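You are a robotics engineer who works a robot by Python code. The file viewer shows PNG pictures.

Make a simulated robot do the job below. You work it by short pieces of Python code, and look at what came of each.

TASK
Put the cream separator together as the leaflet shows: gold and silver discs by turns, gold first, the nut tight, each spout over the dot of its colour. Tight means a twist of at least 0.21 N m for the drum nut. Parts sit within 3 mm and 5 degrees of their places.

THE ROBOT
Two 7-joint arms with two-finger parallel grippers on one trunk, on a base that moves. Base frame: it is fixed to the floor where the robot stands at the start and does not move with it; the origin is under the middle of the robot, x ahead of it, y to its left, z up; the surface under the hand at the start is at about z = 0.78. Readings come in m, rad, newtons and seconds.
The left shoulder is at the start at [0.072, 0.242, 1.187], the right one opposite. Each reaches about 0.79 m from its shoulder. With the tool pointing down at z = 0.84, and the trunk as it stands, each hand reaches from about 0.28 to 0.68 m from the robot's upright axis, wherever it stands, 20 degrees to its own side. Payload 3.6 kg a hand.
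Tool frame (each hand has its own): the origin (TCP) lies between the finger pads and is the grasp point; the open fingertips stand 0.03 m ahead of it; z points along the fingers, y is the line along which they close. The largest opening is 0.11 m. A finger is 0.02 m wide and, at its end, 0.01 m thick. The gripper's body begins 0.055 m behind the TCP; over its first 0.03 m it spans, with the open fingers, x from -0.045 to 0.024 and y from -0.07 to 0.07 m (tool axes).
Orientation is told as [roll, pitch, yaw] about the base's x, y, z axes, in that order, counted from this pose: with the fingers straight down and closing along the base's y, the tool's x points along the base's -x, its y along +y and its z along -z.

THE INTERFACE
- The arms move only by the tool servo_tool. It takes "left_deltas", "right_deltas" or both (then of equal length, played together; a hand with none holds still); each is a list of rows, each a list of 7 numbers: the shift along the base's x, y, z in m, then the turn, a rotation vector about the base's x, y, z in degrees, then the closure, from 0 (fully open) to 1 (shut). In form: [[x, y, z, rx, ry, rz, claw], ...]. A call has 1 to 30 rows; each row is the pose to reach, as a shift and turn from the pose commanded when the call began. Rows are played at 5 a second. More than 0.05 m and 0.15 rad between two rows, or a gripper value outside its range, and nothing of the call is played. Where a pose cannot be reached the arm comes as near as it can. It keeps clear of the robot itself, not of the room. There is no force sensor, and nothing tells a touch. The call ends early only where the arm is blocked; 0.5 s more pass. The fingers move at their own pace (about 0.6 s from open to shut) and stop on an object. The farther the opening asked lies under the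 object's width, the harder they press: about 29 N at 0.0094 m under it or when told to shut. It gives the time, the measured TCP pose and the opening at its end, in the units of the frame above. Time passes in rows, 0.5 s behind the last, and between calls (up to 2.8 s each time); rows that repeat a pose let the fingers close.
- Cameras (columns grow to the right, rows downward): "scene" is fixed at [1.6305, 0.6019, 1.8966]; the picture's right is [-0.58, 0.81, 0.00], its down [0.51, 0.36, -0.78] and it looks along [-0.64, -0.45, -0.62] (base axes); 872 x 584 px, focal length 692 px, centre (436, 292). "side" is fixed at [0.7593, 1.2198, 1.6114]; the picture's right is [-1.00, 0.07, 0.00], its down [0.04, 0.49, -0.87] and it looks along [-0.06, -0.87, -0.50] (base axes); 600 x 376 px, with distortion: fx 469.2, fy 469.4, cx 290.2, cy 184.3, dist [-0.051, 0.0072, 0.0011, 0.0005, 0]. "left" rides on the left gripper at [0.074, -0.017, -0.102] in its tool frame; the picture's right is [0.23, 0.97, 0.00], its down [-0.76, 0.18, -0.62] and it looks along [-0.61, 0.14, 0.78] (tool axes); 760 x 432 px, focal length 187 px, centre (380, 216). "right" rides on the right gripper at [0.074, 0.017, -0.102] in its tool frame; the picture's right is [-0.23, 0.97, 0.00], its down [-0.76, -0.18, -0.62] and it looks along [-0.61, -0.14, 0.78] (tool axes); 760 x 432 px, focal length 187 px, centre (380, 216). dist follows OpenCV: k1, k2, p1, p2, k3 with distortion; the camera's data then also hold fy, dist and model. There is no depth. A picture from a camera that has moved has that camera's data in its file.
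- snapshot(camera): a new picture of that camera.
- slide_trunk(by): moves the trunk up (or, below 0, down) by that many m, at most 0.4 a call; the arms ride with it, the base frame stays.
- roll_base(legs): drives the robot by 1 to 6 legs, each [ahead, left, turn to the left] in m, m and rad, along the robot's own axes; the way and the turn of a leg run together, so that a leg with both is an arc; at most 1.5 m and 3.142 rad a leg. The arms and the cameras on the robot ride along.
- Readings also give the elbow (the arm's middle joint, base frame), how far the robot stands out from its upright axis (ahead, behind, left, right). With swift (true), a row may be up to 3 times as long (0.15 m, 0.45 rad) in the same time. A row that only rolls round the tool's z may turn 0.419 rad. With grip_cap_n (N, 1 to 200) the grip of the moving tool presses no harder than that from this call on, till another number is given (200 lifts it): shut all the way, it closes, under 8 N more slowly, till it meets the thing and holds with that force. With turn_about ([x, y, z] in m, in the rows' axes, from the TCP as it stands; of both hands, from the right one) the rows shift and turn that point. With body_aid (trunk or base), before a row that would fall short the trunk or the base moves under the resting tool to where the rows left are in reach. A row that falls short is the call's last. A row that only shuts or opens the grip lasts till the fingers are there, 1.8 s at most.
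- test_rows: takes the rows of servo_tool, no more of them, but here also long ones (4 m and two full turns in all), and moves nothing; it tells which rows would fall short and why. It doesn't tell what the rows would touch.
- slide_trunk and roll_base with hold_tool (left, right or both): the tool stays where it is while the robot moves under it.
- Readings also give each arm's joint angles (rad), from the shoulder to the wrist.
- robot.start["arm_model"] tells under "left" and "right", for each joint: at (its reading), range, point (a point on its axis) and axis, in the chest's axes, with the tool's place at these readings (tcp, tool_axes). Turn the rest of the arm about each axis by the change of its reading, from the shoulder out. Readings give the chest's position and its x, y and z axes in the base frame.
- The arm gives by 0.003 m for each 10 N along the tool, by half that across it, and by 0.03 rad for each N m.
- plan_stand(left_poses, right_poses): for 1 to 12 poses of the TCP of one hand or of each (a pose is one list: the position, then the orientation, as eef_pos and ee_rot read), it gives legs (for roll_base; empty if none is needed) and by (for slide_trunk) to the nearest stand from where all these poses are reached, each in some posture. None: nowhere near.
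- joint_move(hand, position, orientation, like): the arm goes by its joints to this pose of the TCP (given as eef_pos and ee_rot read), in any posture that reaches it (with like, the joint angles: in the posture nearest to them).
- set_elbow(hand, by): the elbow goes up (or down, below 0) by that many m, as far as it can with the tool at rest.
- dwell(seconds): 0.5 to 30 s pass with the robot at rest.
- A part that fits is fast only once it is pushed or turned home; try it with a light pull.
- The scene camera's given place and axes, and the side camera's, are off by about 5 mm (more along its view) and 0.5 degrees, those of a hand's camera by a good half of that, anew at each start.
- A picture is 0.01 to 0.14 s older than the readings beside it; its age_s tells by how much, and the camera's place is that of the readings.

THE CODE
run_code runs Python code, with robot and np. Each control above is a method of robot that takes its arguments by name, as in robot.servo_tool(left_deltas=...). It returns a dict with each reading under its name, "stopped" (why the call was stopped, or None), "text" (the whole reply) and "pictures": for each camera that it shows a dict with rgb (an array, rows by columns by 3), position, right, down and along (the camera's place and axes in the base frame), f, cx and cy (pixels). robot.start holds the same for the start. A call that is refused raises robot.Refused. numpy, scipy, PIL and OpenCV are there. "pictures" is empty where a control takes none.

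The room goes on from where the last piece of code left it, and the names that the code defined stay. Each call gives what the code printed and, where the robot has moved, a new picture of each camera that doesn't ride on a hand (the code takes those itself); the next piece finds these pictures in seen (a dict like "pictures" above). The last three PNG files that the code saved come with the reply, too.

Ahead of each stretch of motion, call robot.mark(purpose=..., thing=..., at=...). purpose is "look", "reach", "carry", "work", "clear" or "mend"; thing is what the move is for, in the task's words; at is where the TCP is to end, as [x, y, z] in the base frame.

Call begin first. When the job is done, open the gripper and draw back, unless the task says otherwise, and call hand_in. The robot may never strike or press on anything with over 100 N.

Request:
begin()

```text
The code runs in /workdir/runs/start0.
time_s: 0.0
left_eef_pos: [0.4168, 0.2591, 1.201]
left_ee_rot: [-0.001, 0.0, 0.001]
left_width: 0.1098
left_joint angles: [2.454, 0.916, -1.833, 1.88, 2.861, -2.189, 1.724]
left_elbow: [0.2344, 0.4716, 1.3221]
right_eef_pos: [0.396, -0.1108, 1.1926]
right_ee_rot: [-0.001, 0.001, 0.0]
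right_width: 0.1101
right_joint angles: [2.377, 0.553, -1.712, 1.883, -1.618, 1.965, -2.485]
right_elbow: [0.2965, -0.3804, 1.3589]
trunk travel left (down, up): [-0.303, 0.46]
robot x, y, heading: [-0.0019, -0.0055, 0.001]
stands out: [0.472, 0.285, 0.544, 0.444]
chest position: [0.053, 0.0009, 1.19]
chest axes: [[0.9894, 0.0, -0.1454], [0.0, 1.0, -0.0001], [0.1454, 0.0001, 0.9894]]
at 0 s; pictures: scene, side
```

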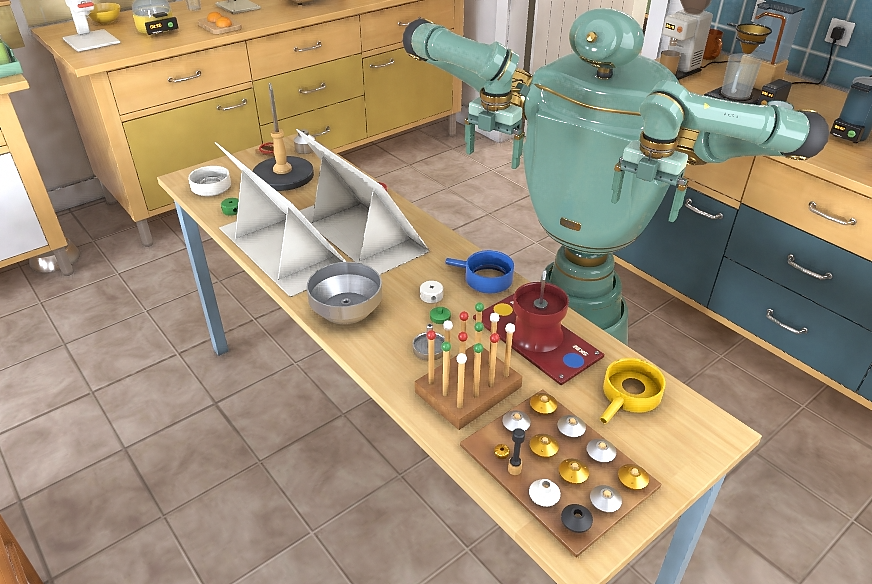

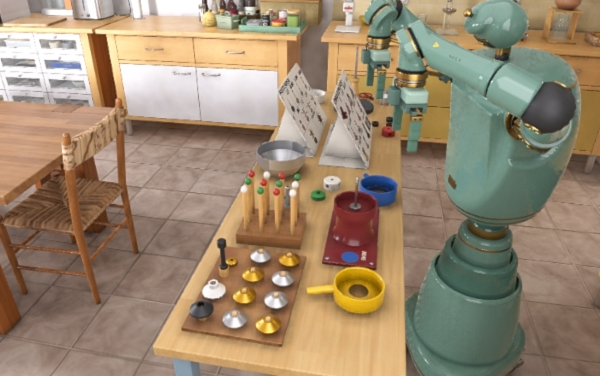

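```python
from PIL import Image
import cv2
print(robot.start.keys())
P={}
for c in ['scene','side','left','right']:
    r=robot.snapshot(camera=c)
    P[c]=r['pictures'][c]
    print(c,{k:(v if k!='rgb' else v.shape) for k,v in P[c].items()})
Image.fromarray(P['left']['rgb']).resize((1520,864),Image.LANCZOS).save('l.png')
Image.fromarray(P['right']['rgb']).resize((1520,864),Image.LANCZOS).save('r.png')
Image.fromarray(P['scene']['rgb']).crop((280,220,700,570)).resize((1680,1400),Image.LANCZOS).save('s.png')
print(robot.start['arm_model'])
```

```text
dict_keys(['stopped', 'text', 'time_s', 'left_eef_pos', 'left_ee_rot', 'left_width', 'left_joint angles', 'left_elbow', 'right_eef_pos', 'right_ee_rot', 'right_width', 'right_joint angles', 'right_elbow', 'trunk travel left (down, up)', 'robot x, y, heading', 'stands out', 'chest position', 'chest axes', 'pictures', 'arm_model'])
scene {'position': array([1.6305, 0.6019, 1.8966]), 'right': array([-0.58  ,  0.8146,  0.    ]), 'down': array([ 0.5073,  0.3612, -0.7825]), 'along': array([-0.6374, -0.4538, -0.6227]), 'f': 692.5, 'cx': 436.0, 'cy': 292.0, 'age_s': 0.053, 'rgb': (584, 872, 3)}
side {'position': array([0.7593, 1.2198, 1.6114]), 'right': array([-0.9973,  0.0738,  0.    ]), 'down': array([ 0.0366,  0.4948, -0.8683]), 'along': array([-0.064 , -0.8659, -0.4961]), 'f': 469.2, 'cx': 290.2, 'cy': 184.3, 'fy': 469.4, 'dist': array([-0.051 ,  0.0072,  0.0011,  0.0005,  0.    ]), 'model': 'radial', 'age_s': 0.048, 'rgb': (376, 600, 3)}
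left {'position': array([0.3446, 0.2409, 1.305 ]), 'right': array([-2.283e-01,  9.736e-01,  1.000e-04]), 'down': array([0.7612, 0.1784, 0.6235]), 'along': array([ 0.607 ,  0.1423, -0.7818]), 'f': 187.1, 'cx': 380.0, 'cy': 216.0, 'age_s': 0.048, 'rgb': (432, 760, 3)}
right {'position': array([ 0.3236, -0.0941,  1.2962]), 'right': array([ 2.272e-01,  9.738e-01, -9.000e-04]), 'down': array([ 0.7619, -0.1772,  0.6229]), 'along': array([ 0.6064, -0.1422, -0.7823]), 'f': 187.1, 'cx': 380.0, 'cy': 216.0, 'age_s': 0.044, 'rgb': (432, 760, 3)}
{'left': {'at': [2.45358, 0.917, -1.83172, 1.87937, 2.8599, -2.18864, 1.72386], 'range': [[-1.15192, 2.96706], [-0.40143, 2.56563], [-2.56563, 2.56563], [0.03491, 2.51327], [-2.86234, 2.86234], [-2.86234, 2.86234], [-3.00197, 3.00197]], 'point': [[0.0194, 0.1736, 0.0002], [0.0194, 0.2416, 0.0002], [0.0555, 0.3159, 0.0442], [0.1598, 0.4721, 0.1594], [0.226, 0.4152, 0.2008], [0.3311, 0.2583, 0.2528], [0.3391, 0.2583, 0.1984]], 'axis': [[0.0, -1.0, -0.0001], [-0.7728, -0.0001, 0.6346], [-0.386, -0.7937, -0.4701], [0.6167, 0.157, -0.7714], [-0.5364, 0.801, -0.2659], [-0.92, 0.131, 0.3695], [-0.1463, 0.0004, 0.9892]], 'slides': [False, False, False, False, False, False, False], 'tcp': [0.3589, 0.2582, 0.0649], 'tool_axes': [[-0.9892, -0.0014, -0.1463], [-0.0013, 1.0, -0.0006], [0.1463, -0.0004, -0.9892]]}, 'right': {'at': [2.37766, 0.55362, -1.71234, 1.88304, -1.6174, 1.96507, -2.48517], 'range': [[-1.15192, 2.96706], [-0.40143, 2.56563], [-2.56563, 2.56563], [0.03491, 2.51327], [-2.86234, 2.86234], [-2.86234, 2.86234], [-3.00197, 3.00197]], 'point': [[0.0194, -0.1738, 0.0002], [0.0194, -0.2418, 0.0002], [0.0744, -0.291, 0.0577], [0.2163, -0.3813, 0.2], [0.2606, -0.2996, 0.2266], [0.3113, -0.111, 0.2416], [0.3193, -0.111, 0.1872]], 'axis': [[0.0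, -1.0, -0.0001], [0.7225, 0.0001, -0.6914], [0.5881, -0.5258, 0.6145], [-0.664, 0.12, 0.7381], [0.2588, 0.9629, 0.0764], [-0.4506, 0.6859, -0.5715], [0.145, 0.0001, -0.9894]], 'slides': [False, False, False, False, False, False, False], 'tcp': [0.3389, -0.111, 0.0536], 'tool_axes': [[-0.9894, -0.0003, -0.145], [-0.0003, 1.0, 0.0001], [0.145, 0.0001, -0.9894]]}}
at 0 s; pictures: l.png, r.png, s.png
```

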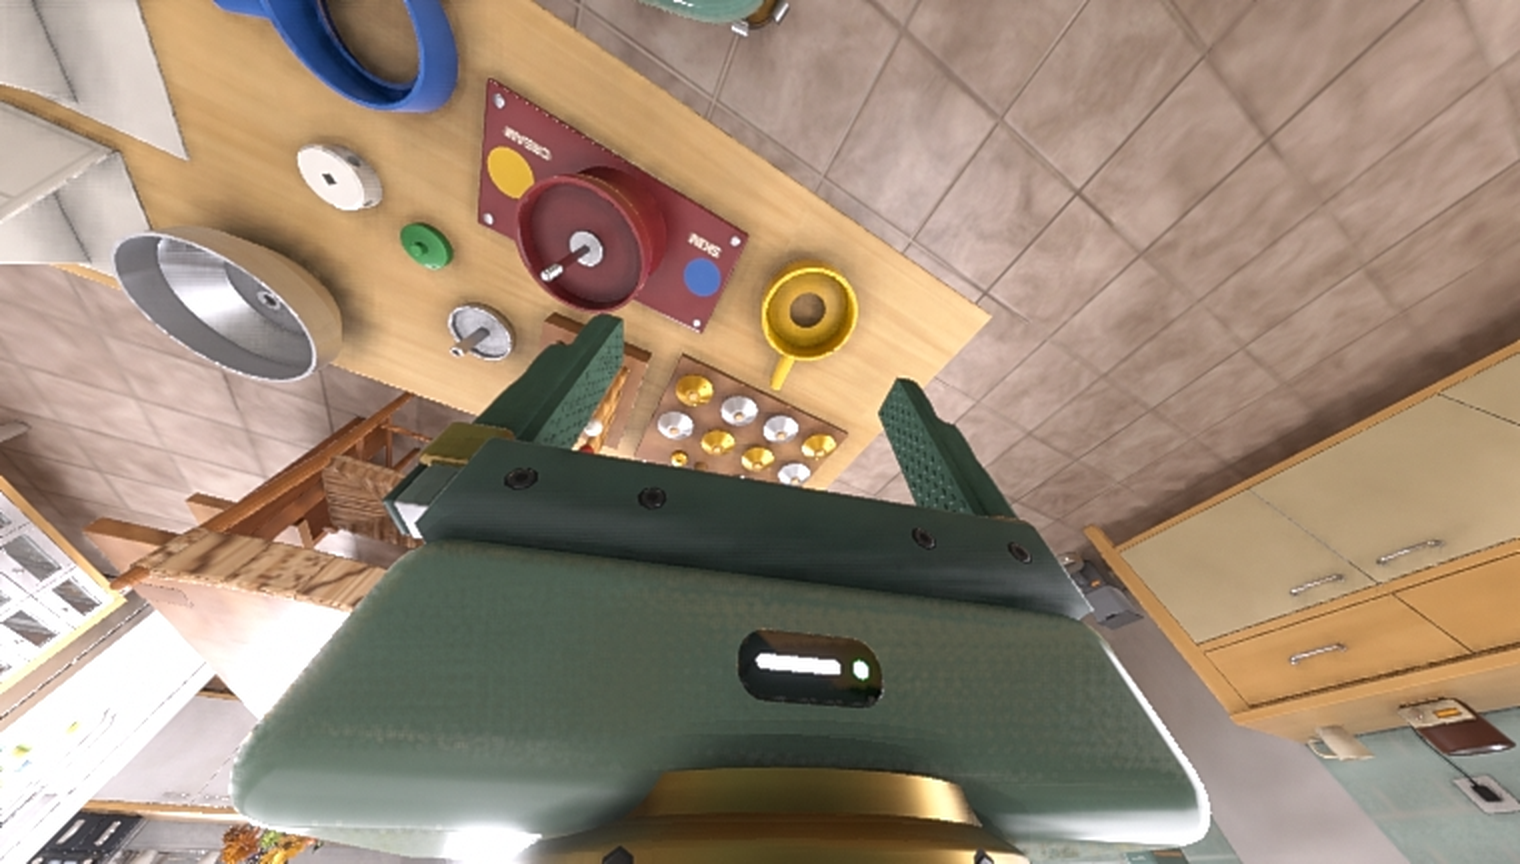

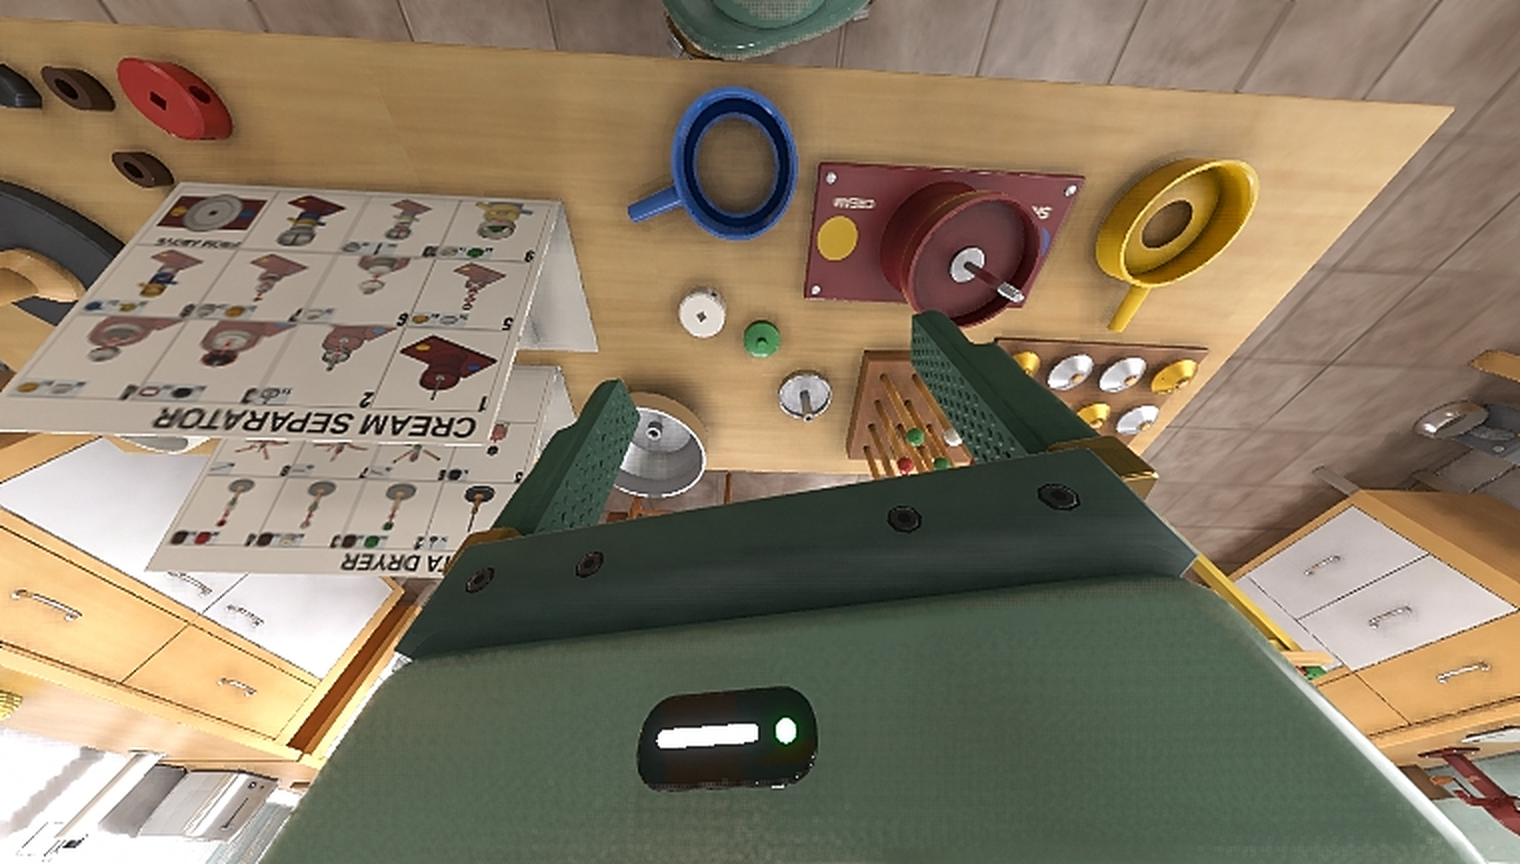

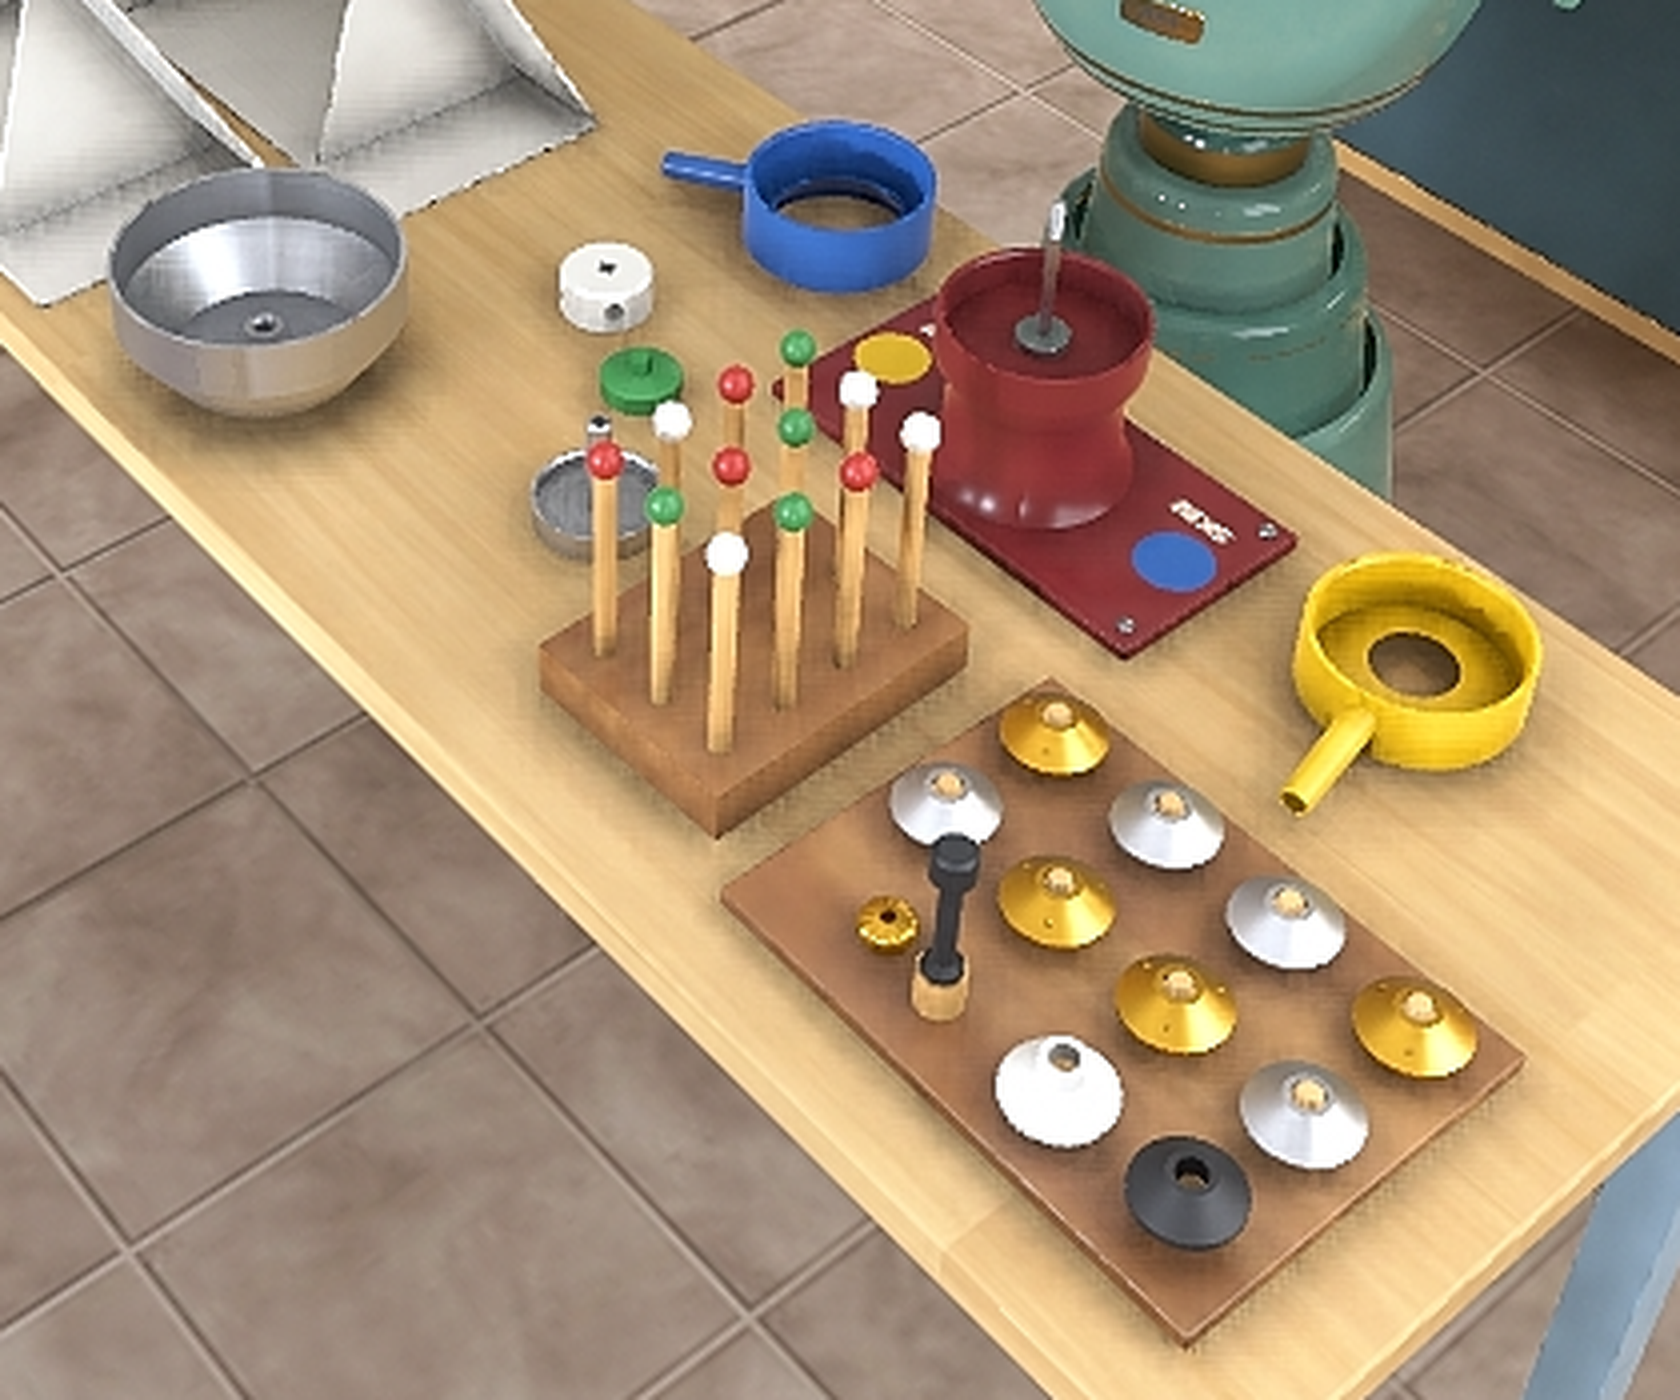

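```python
from scipy.spatial.transform import Rotation as Rot
def ray(p,u,v):
    fy=p.get('fy',p['f'])
    x=(u-p['cx'])/p['f']; y=(v-p['cy'])/fy
    if 'dist' in p:
        K=np.array([[p['f'],0,p['cx']],[0,fy,p['cy']],[0,0,1]])
        q=cv2.undistortPoints(np.array([[[u,v]]],float),K,np.array(p['dist']))[0,0]; x,y=q
    d=p['along']+x*p['right']+y*p['down']
    return np.array(p['position']),d/np.linalg.norm(d)
def onz(p,u,v,z):
    o,d=ray(p,u,v); return o+d*(z-o[2])/d[2]
def proj(p,X):
    X=np.atleast_2d(np.array(X,float))-p['position']
    z=X@p['along']; x=X@p['right']/z; y=X@p['down']/z
    if 'dist' in p:
        k1,k2,p1,p2,k3=p['dist']; r2=x*x+y*y; s=1+k1*r2+k2*r2**2+k3*r2**3
        x,y=x*s+2*p1*x*y+p2*(r2+2*x*x), y*s+p1*(r2+2*y*y)+2*p2*x*y
    return np.stack([p['cx']+p['f']*x,p['cy']+p.get('fy',p['f'])*y],-1)
def tri(obs):
    A=np.zeros((3,3));b=np.zeros(3)
    for p,u,v in obs:
        o,d=ray(p,u,v); M=np.eye(3)-np.outer(d,d); A+=M;b+=M@o
    X=np.linalg.solve(A,b)
    return X,[np.round(proj(p,X)[0]-[u,v],1) for p,u,v in obs]
def crop(p,box,s,name,grid=0):
    im=Image.fromarray(p['rgb']).crop(box).resize(((box[2]-box[0])*s,(box[3]-box[1])*s),Image.BICUBIC)
    im.save(name); return im
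src=np.float32([[490,442],[-15,425],[180,183],[562,201]])/2
M=cv2.getPerspectiveTransform(src,np.float32([[0,0],[1400,0],[1400,1000],[0,1000]]))
Image.fromarray(cv2.warpPerspective(P['right']['rgb'],M,(1400,1000),flags=cv2.INTER_CUBIC)).save('a.png')
crop(P['side'],(160,50,420,360),5,'b.png')
print(tri([(P['right'],281,100),(P['scene'],429,251),(P['side'],369,168)]))
print(tri([(P['right'],245,221),(P['scene'],323,150),(P['side'],344,71)]))
```

```text
(array([ 0.33560842, -0.34356638,  0.77083827]), [array([0.1, 3.1]), array([ 0.2, -0.6]), array([1.3, 0.9])])
(array([ 0.48502274, -0.4650564 ,  1.08145858]), [array([-55.5,  27.3]), array([30.6,  9.8]), array([-13.7,  10.2])])
at 0 s; pictures: a.png, b.png
```

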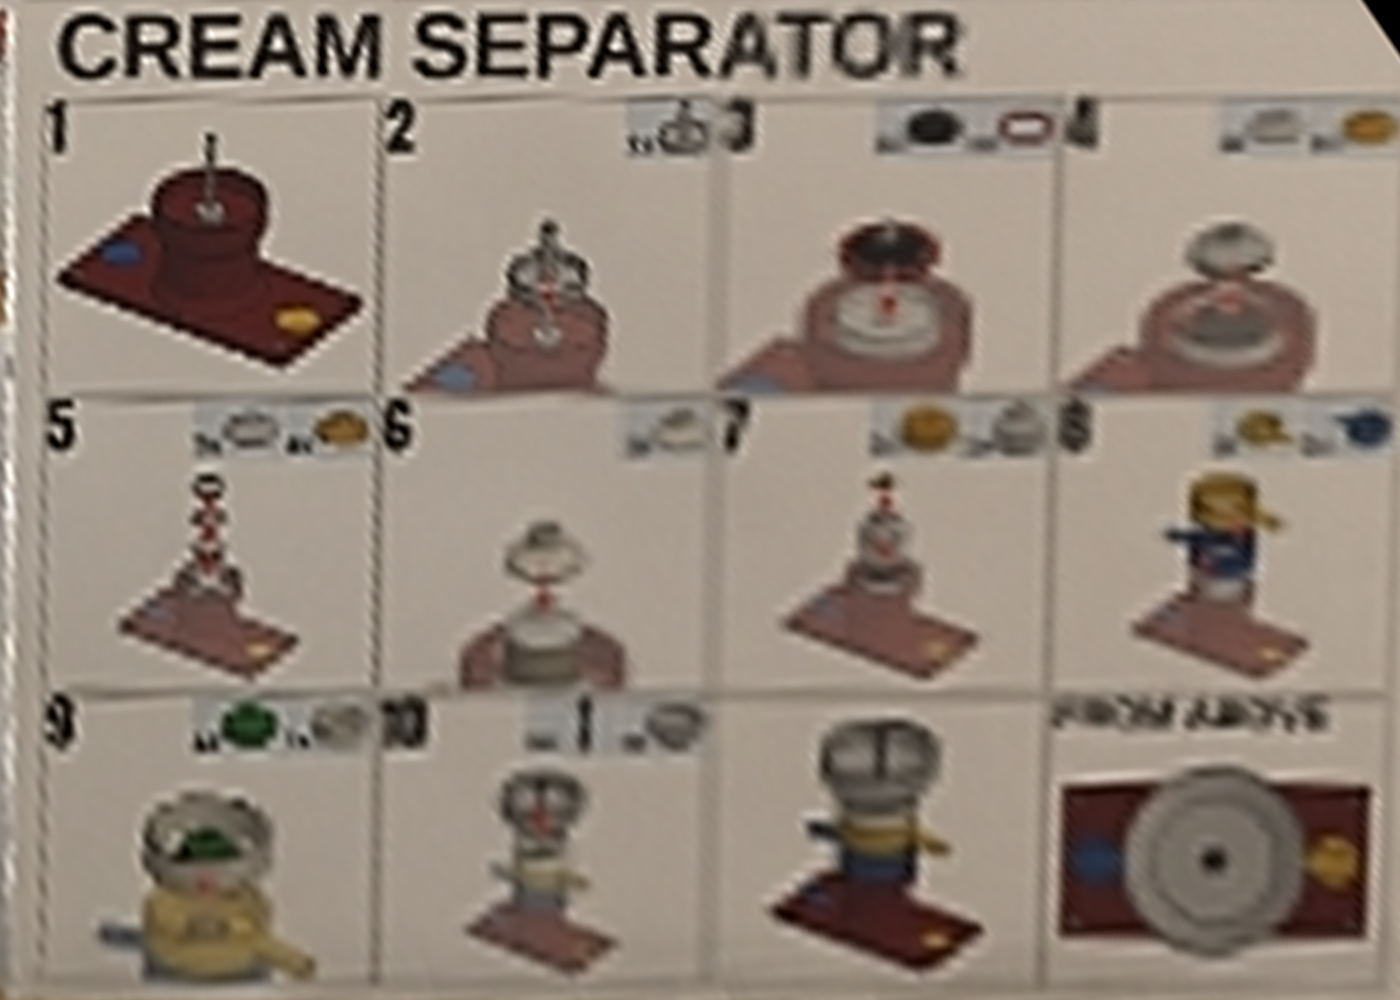

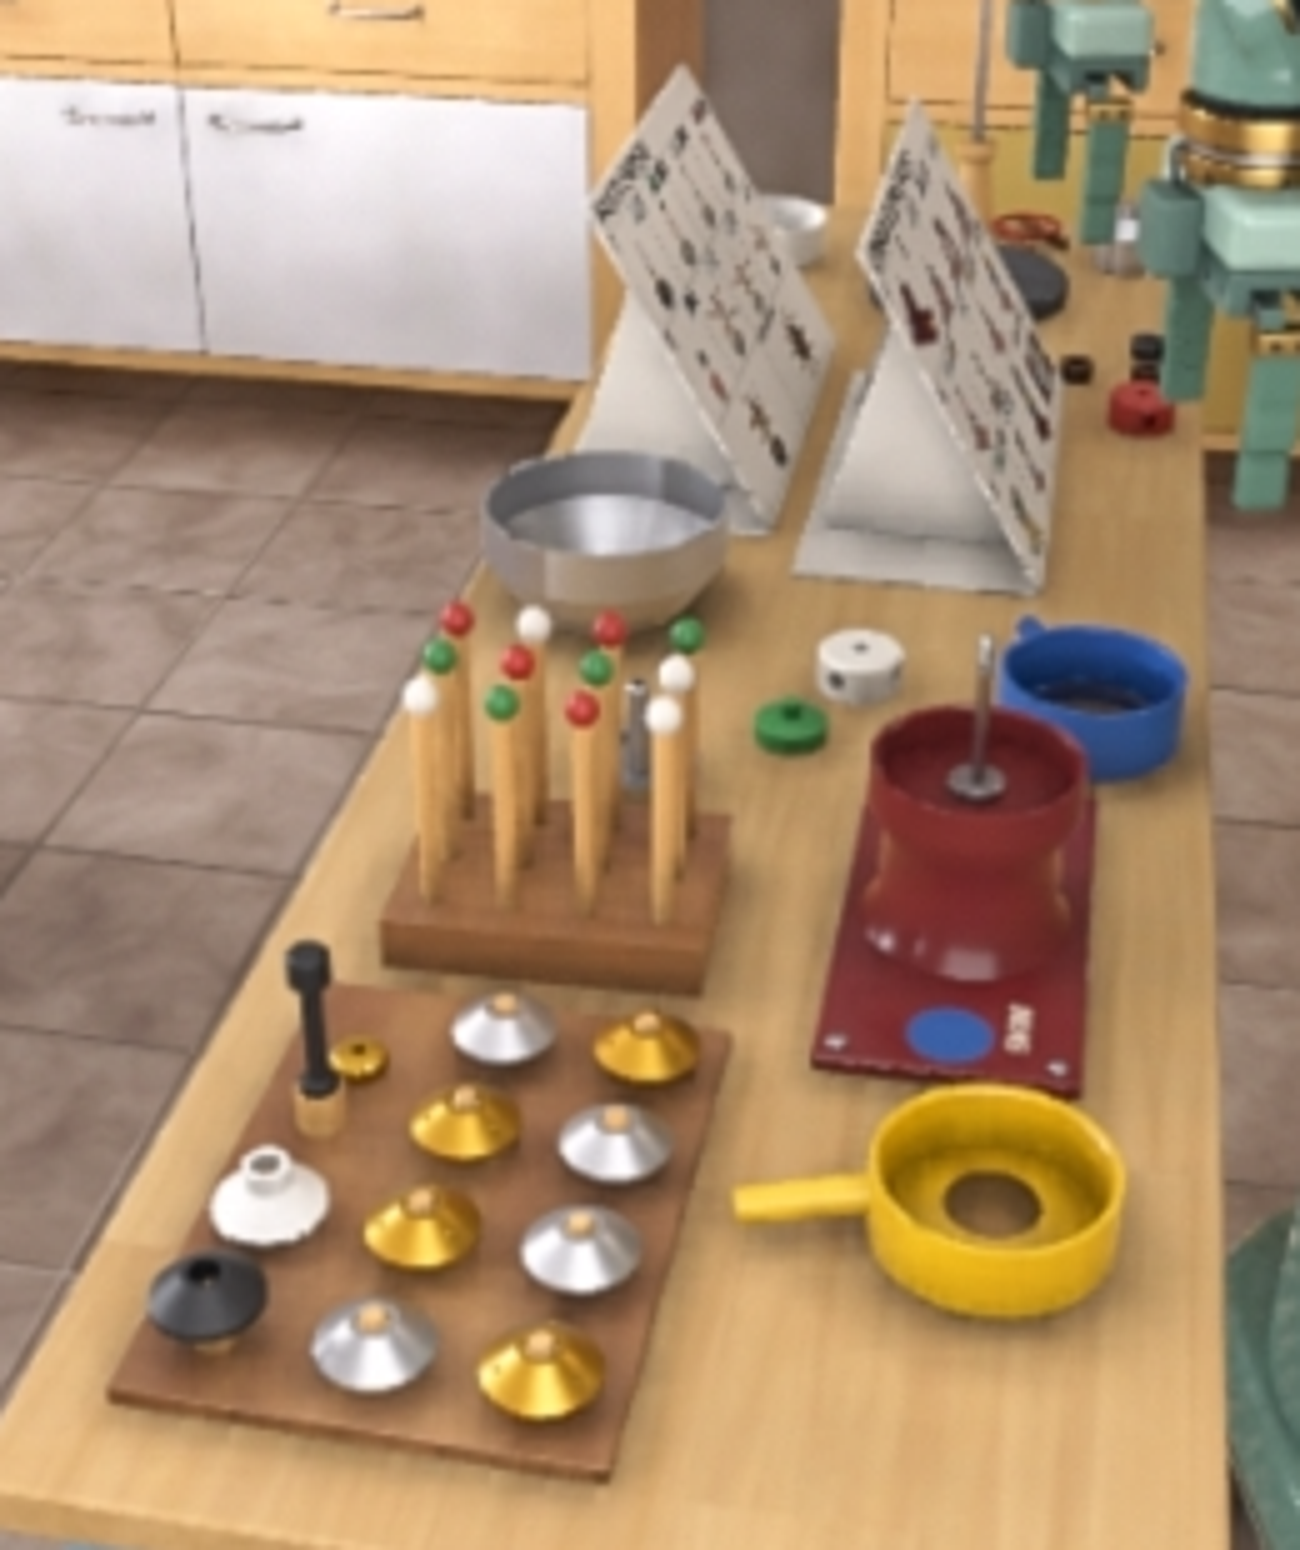

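```python
crop(P['scene'],(150,70,410,260),6,'a.png')
crop(P['side'],(290,40,420,160),10,'b.png')
crop(P['right'],(0,0,300,300),5,'c.png')
```

```text
at 0 s; pictures: a.png, b.png, c.png
```

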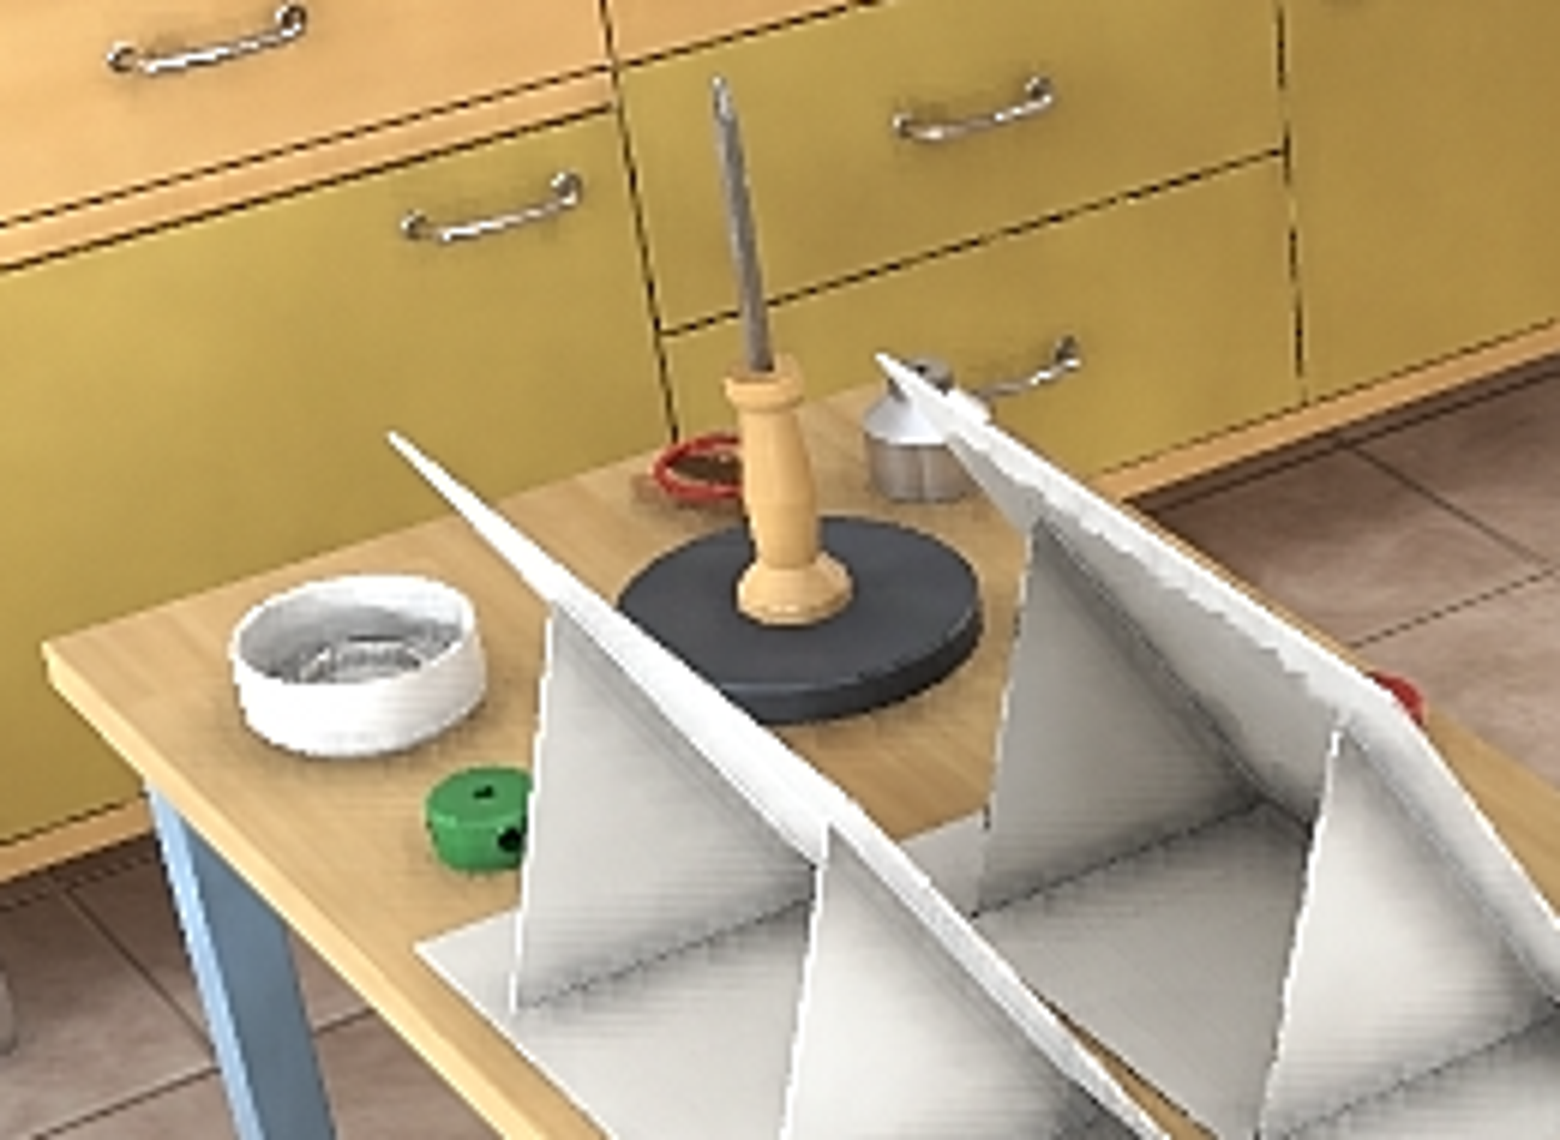

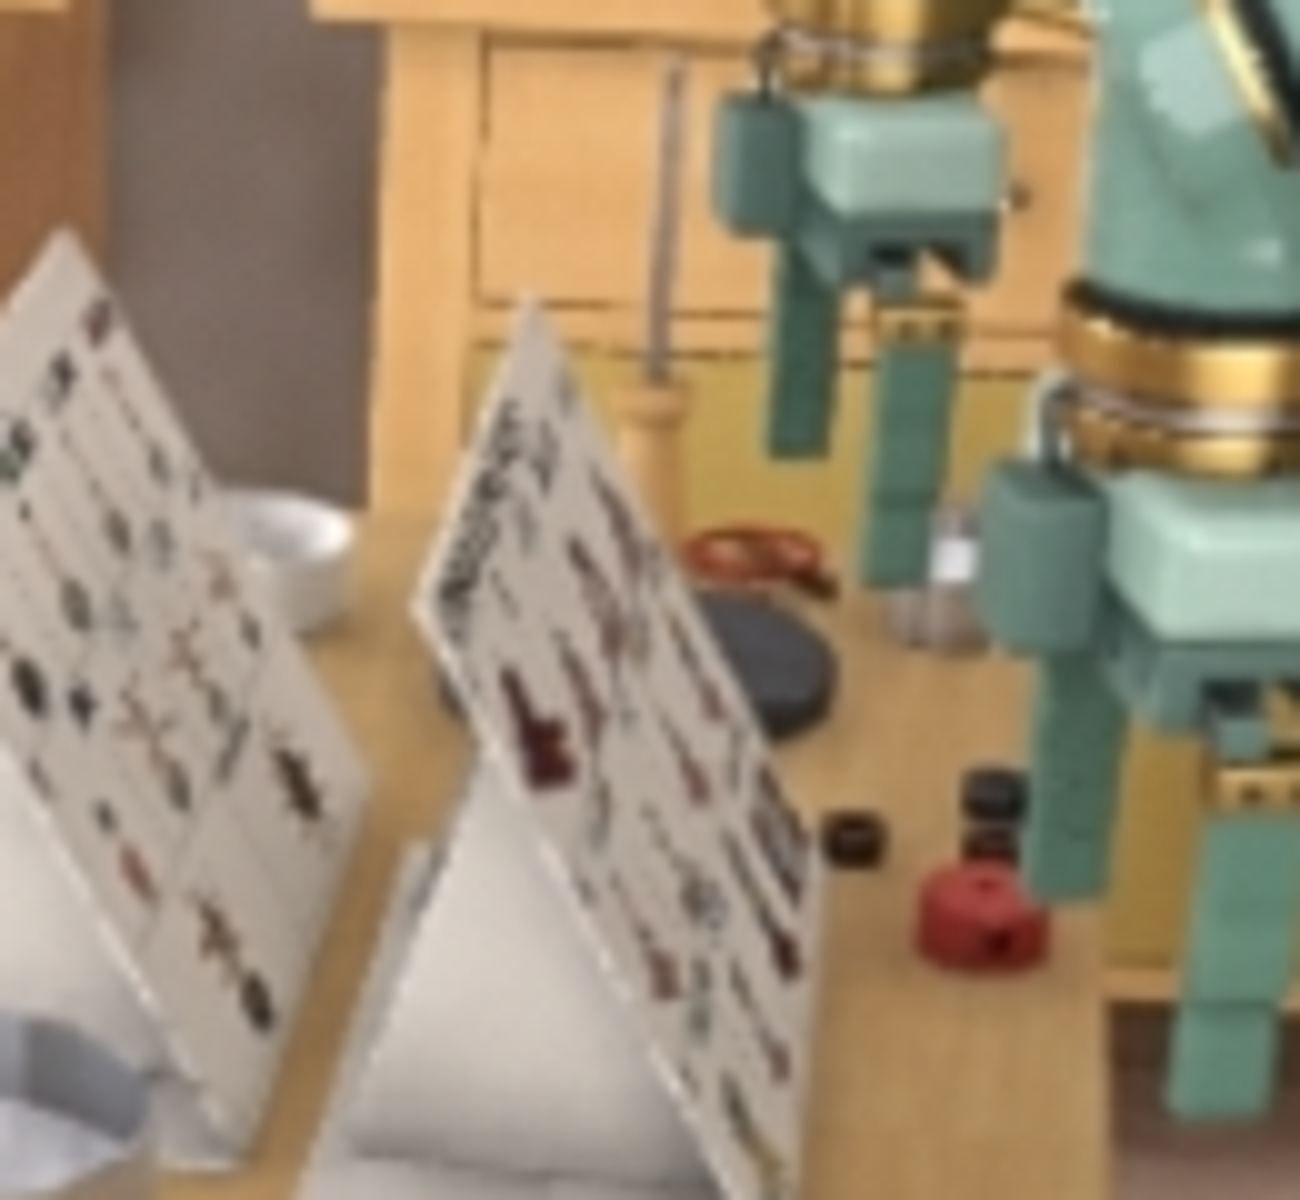

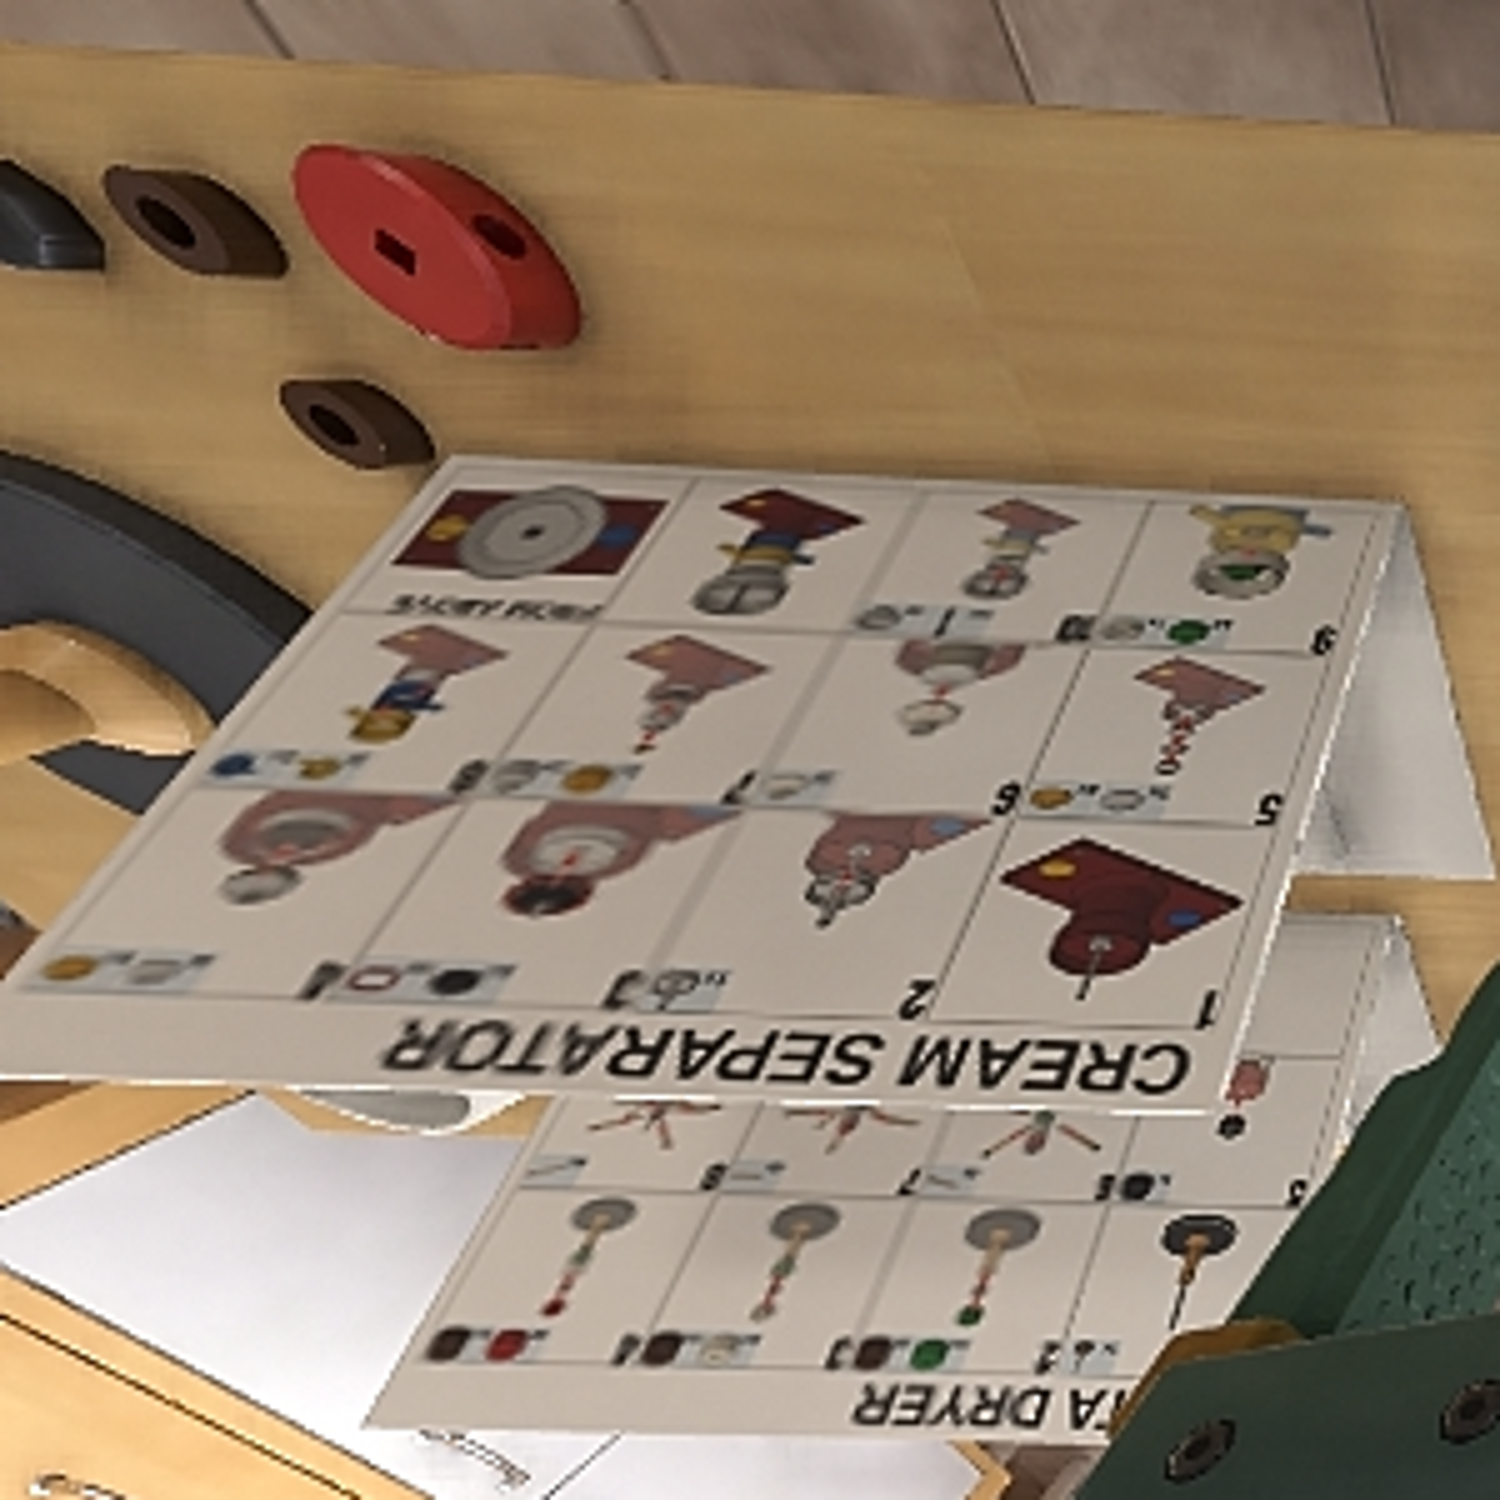

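```python
S,D,L,R=P['scene'],P['side'],P['left'],P['right']
def s_(x,y): return (S,280+x/4-0.5,220+y/4-0.5)
def d_(x,y): return (D,160+x/5-0.5,50+y/5-0.5)
def l_(x,y): return (L,x/2-0.5,y/2-0.5)
def r_(x,y): return (R,x/2-0.5,y/2-0.5)
np.set_printoptions(precision=4,suppress=True,linewidth=160)
O={
'spindle top':[s_(1058,203),d_(988,637),l_(545,276),r_(1020,297)],
'bluedot':[s_(1174,561),d_(948,1035),l_(702,277)],
'yeldot':[s_(892,358),l_(510,172),r_(838,238)],
'tube top':[s_(599,424),d_(637,685),l_(456,351),r_(808,417)],
'float top':[s_(645,356),d_(793,705),l_(421,250),r_(762,342)],
'whitehub':[s_(607,267),d_(861,648),l_(330,179),r_(701,316)],
'bowlhole':[s_(263,324),l_(268,299),r_(654,432)],
'plugtop':[s_(955,850),d_(308,953)],
'nut':[s_(888,916),d_(360,1049),l_(680,459)],
'g1':[s_(1058,712),d_(648,1020),l_(692,394)],
's1':[s_(948,782),d_(505,1001),l_(673,430)],
's2':[s_(1168,802),d_(616,1113),l_(739,415)],
'g2':[s_(1060,879),d_(466,1094),l_(716,447)],
's3':[s_(1290,901),d_(582,1217),l_(781,433)],
'g3':[s_(1180,982),d_(422,1197),l_(758,463)],
'g4':[s_(1419,1004),d_(541,1340),l_(820,451)],
's4':[s_(1309,1093),d_(373,1314),l_(796,479)],
'white':[s_(1064,1055),d_(266,1163)],
'black':[s_(1191,1170),d_(206,1269)],
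'tablecorner':[(S,760.5,435),l_(991,317),r_(1452,107)],
'plate c1':[s_(1126,654),d_(812,1062),l_(702,331)],
'plate c2':[s_(1297,540),d_(1080,1090),l_(747,235),r_(1085,176)],
}
for k,v in O.items(): print(k,*tri(v))
for n,(x,y),z in [('ring',(715,468),.80),('hood',(925,470),.78),('chamber',(358,630),.81),('dryer',(800,600),.795),('corner',(45,648),.775)]:
    print(n,onz(S,150+x/6-.5,70+y/6-.5,z))
print('ring',tri([(S,150+715/6-.5,70+468/6-.5),(D,290+75.5-.5,40+55.5-.5)]))
print('dryertop',tri([(S,150+720/6-.5,70+78/6-.5),(D,290+67.5-.5,40+6-.5)]))
print('leaf far top',tri([(S,150+880/6-.5,70+355/6-.5),(D,290+53-.5,40+29-.5)]))
print('leaf near top',tri([(D,290+41.5-.5,40+60.5-.5),(R,1215/5-.5,1112/5-.5)]))
print('leaf far bot',tri([(D,290+82.5-.5,40+87-.5),(R,450/5-.5,455/5-.5)]))
```

```text
spindle top [0.4814 0.0859 0.9765] [array([ 2.7, -0.5]), array([2.1, 0.3]), array([0.7, 2.9]), array([-6. ,  3.3])]
bluedot [0.5128 0.1944 0.7823] [array([0.7, 0.9]), array([1.7, 0.3]), array([-1.6,  1.5])]
yeldot [ 0.4444 -0.0305  0.7821] [array([ 2.4, -0.2]), array([0.8, 0.9]), array([-2.4,  1.4])]
tube top [ 0.6646 -0.1051  0.8428] [array([-0.1,  1. ]), array([2.3, 0.4]), array([1. , 1.7]), array([-1.2,  1.1])]
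float top [ 0.5545 -0.149   0.7964] [array([0.3, 1.2]), array([2.3, 0.5]), array([-0.4,  1.1]), array([-0.7,  1.9])]
whitehub [ 0.4966 -0.2211  0.7987] [array([-0.2,  0.6]), array([2.3, 0.5]), array([0.9, 1.9]), array([-0.6,  1.7])]
bowlhole [ 0.6656 -0.3632  0.7987] [array([ 0.4, -0.1]), array([1.3, 0.6]), array([-0.7,  0. ])]
plugtop [0.8618 0.2412 0.8976] [array([0.2, 1.9]), array([ 0.7, -1.2])]
nut [0.8396 0.1993 0.7963] [array([0.5, 2.2]), array([2. , 0.2]), array([-1. ,  1.1])]
g1 [0.6821 0.2061 0.8117] [array([0. , 1.2]), array([1.9, 0.5]), array([-1. ,  1.3])]
s1 [0.7596 0.184  0.8128] [array([-0.2,  1.5]), array([1.9, 0.2]), array([-0.7,  1.2])]
s2 [0.7045 0.2836 0.8129] [array([1. , 1.3]), array([1.9, 0.6]), array([-1.5,  1.2])]
g2 [0.7813 0.2605 0.8118] [array([-0.3,  1.6]), array([2.1, 0.3]), array([-0.6,  1.1])]
s3 [0.7257 0.3602 0.8125] [array([0.8, 0.9]), array([2. , 0.9]), array([-1.4,  1.3])]
g3 [0.803  0.3386 0.812 ] [array([0.6, 1.8]), array([2.4, 0.5]), array([-1.1,  1.3])]
g4 [0.7482 0.4375 0.8125] [array([1.2, 1.7]), array([2.2, 0.2]), array([-1.3,  1. ])]
s4 [0.8253 0.4164 0.8128] [array([1.2, 2. ]), array([2.4, 0.3]), array([-1.2,  1.1])]
white [0.8834 0.3177 0.8269] [array([0.4, 2.3]), array([ 0.9, -1.4])]
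black [0.9062 0.393  0.8295] [array([0.5, 2.4]), array([ 1. , -1.5])]
tablecorner [0.4698 0.6109 0.7741] [array([ 4. , -1.7]), array([-0.9, -0.4]), array([-6. ,  3.3])]
plate c1 [0.5909 0.2045 0.7768] [array([0.6, 1.3]), array([1.7, 0.1]), array([-1.3,  1.2])]
plate c2 [0.448  0.2463 0.7822] [array([ 2.8, -0.7]), array([2.3, 0.2]), array([-0.3,  1.4]), array([-4.9,  3.9])]
ring [ 0.1909 -1.131   0.8   ]
hood [ 0.0953 -1.0608  0.78  ]
chamber [ 0.4473 -1.1323  0.81  ]
dryer [ 0.2683 -0.9856  0.795 ]
corner [ 0.5219 -1.3118  0.775 ]
ring (array([ 0.1853, -1.1386,  0.7926]), [array([-0. ,  0.7]), array([ 0.2, -0.5])])
dryertop (array([ 0.2832, -0.9687,  1.0951]), [array([-0. ,  0.9]), array([ 0.2, -0.6])])
leaf far top (array([ 0.3845, -0.7681,  1.0425]), [array([0. , 0.3]), array([ 0. , -0.2])])
leaf near top (array([ 0.4888, -0.4   ,  1.0289]), [array([0.4, 0.6]), array([-0.5,  1.3])])
leaf far bot (array([ 0.2133, -0.8029,  0.7474]), [array([1.7, 0.6]), array([1.8, 4.2])])
at 0 s; pictures: none, as the robot has not moved
```

```python
r=robot.snapshot(camera='right'); print({k:v for k,v in r.items() if k!='pictures'}); print({k:v for k,v in r['pictures']['right'].items() if k!='rgb'})
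print({k:v for k,v in robot.start.items() if k not in('pictures','arm_model','text')})
def ps(**k):
    r=robot.plan_stand(**k); print(r['text'])
y0=-0.28
ps(right_poses=[[0.664,-0.105,0.83,0,0,0],[0.48,0.085,1.05,0,0,0],[0.48,0.085,0.95,0,0,0]])
ps(left_poses=[[0.906,0.393,0.82,0,0,y0],[0.862,0.24,0.83,0,0,y0],[0.48,0.085,1.05,0,0,y0],[0.48,0.085,0.93,0,0,y0]])
ps(right_poses=[[0.906,0.393,0.82,0,0,y0],[0.862,0.24,0.83,0,0,y0],[0.48,0.085,1.05,0,0,y0],[0.48,0.085,0.93,0,0,y0]])
ps(left_poses=[[0.185,-1.138,0.81,0,0,y0]],right_poses=[[0.095,-1.06,0.83,0,0,y0]])
crop(R,(330,60,570,240),6,'a.png')
crop(L,(180,30,440,250),6,'b.png')
```

```text
{'stopped': None, 'text': 'taken', 'taken': ''}
{'position': array([ 0.3236, -0.0941,  1.2962]), 'right': array([ 0.2272,  0.9738, -0.0009]), 'down': array([ 0.7619, -0.1772,  0.6229]), 'along': array([ 0.6064, -0.1422, -0.7823]), 'f': 187.1, 'cx': 380.0, 'cy': 216.0, 'age_s': 0.044}
{'stopped': None, 'time_s': 0.0, 'left_eef_pos': [0.4168, 0.2591, 1.201], 'left_ee_rot': [-0.001, 0.0, 0.001], 'left_width': 0.1098, 'left_joint angles': [2.454, 0.916, -1.833, 1.88, 2.861, -2.189, 1.724], 'left_elbow': [0.2344, 0.4716, 1.3221], 'right_eef_pos': [0.396, -0.1108, 1.1926], 'right_ee_rot': [-0.001, 0.001, 0.0], 'right_width': 0.1101, 'right_joint angles': [2.377, 0.553, -1.712, 1.883, -1.618, 1.965, -2.485], 'right_elbow': [0.2965, -0.3804, 1.3589], 'trunk travel left (down, up)': [-0.303, 0.46], 'robot x, y, heading': [-0.0019, -0.0055, 0.001], 'stands out': [0.472, 0.285, 0.544, 0.444], 'chest position': [0.053, 0.0009, 1.19], 'chest axes': [[0.9894, 0.0, -0.1454], [0.0, 1.0, -0.0001], [0.1454, 0.0001, 0.9894]]}
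legs: [[0.15, 0.075, 0.0]]
by: 0.0
legs: [[0.225, 0.3, 0.0], [0.0, 0.0, -0.524]]
by: -0.1
legs: [[0.15, 0.3, 0.0], [0.0, 0.0, 1.047]]
by: -0.2
legs: [[-0.15, -0.825, 0.0], [0.0, 0.0, -0.524]]
by: -0.1
at 0 s; pictures: scene, side, a.png, b.png
```

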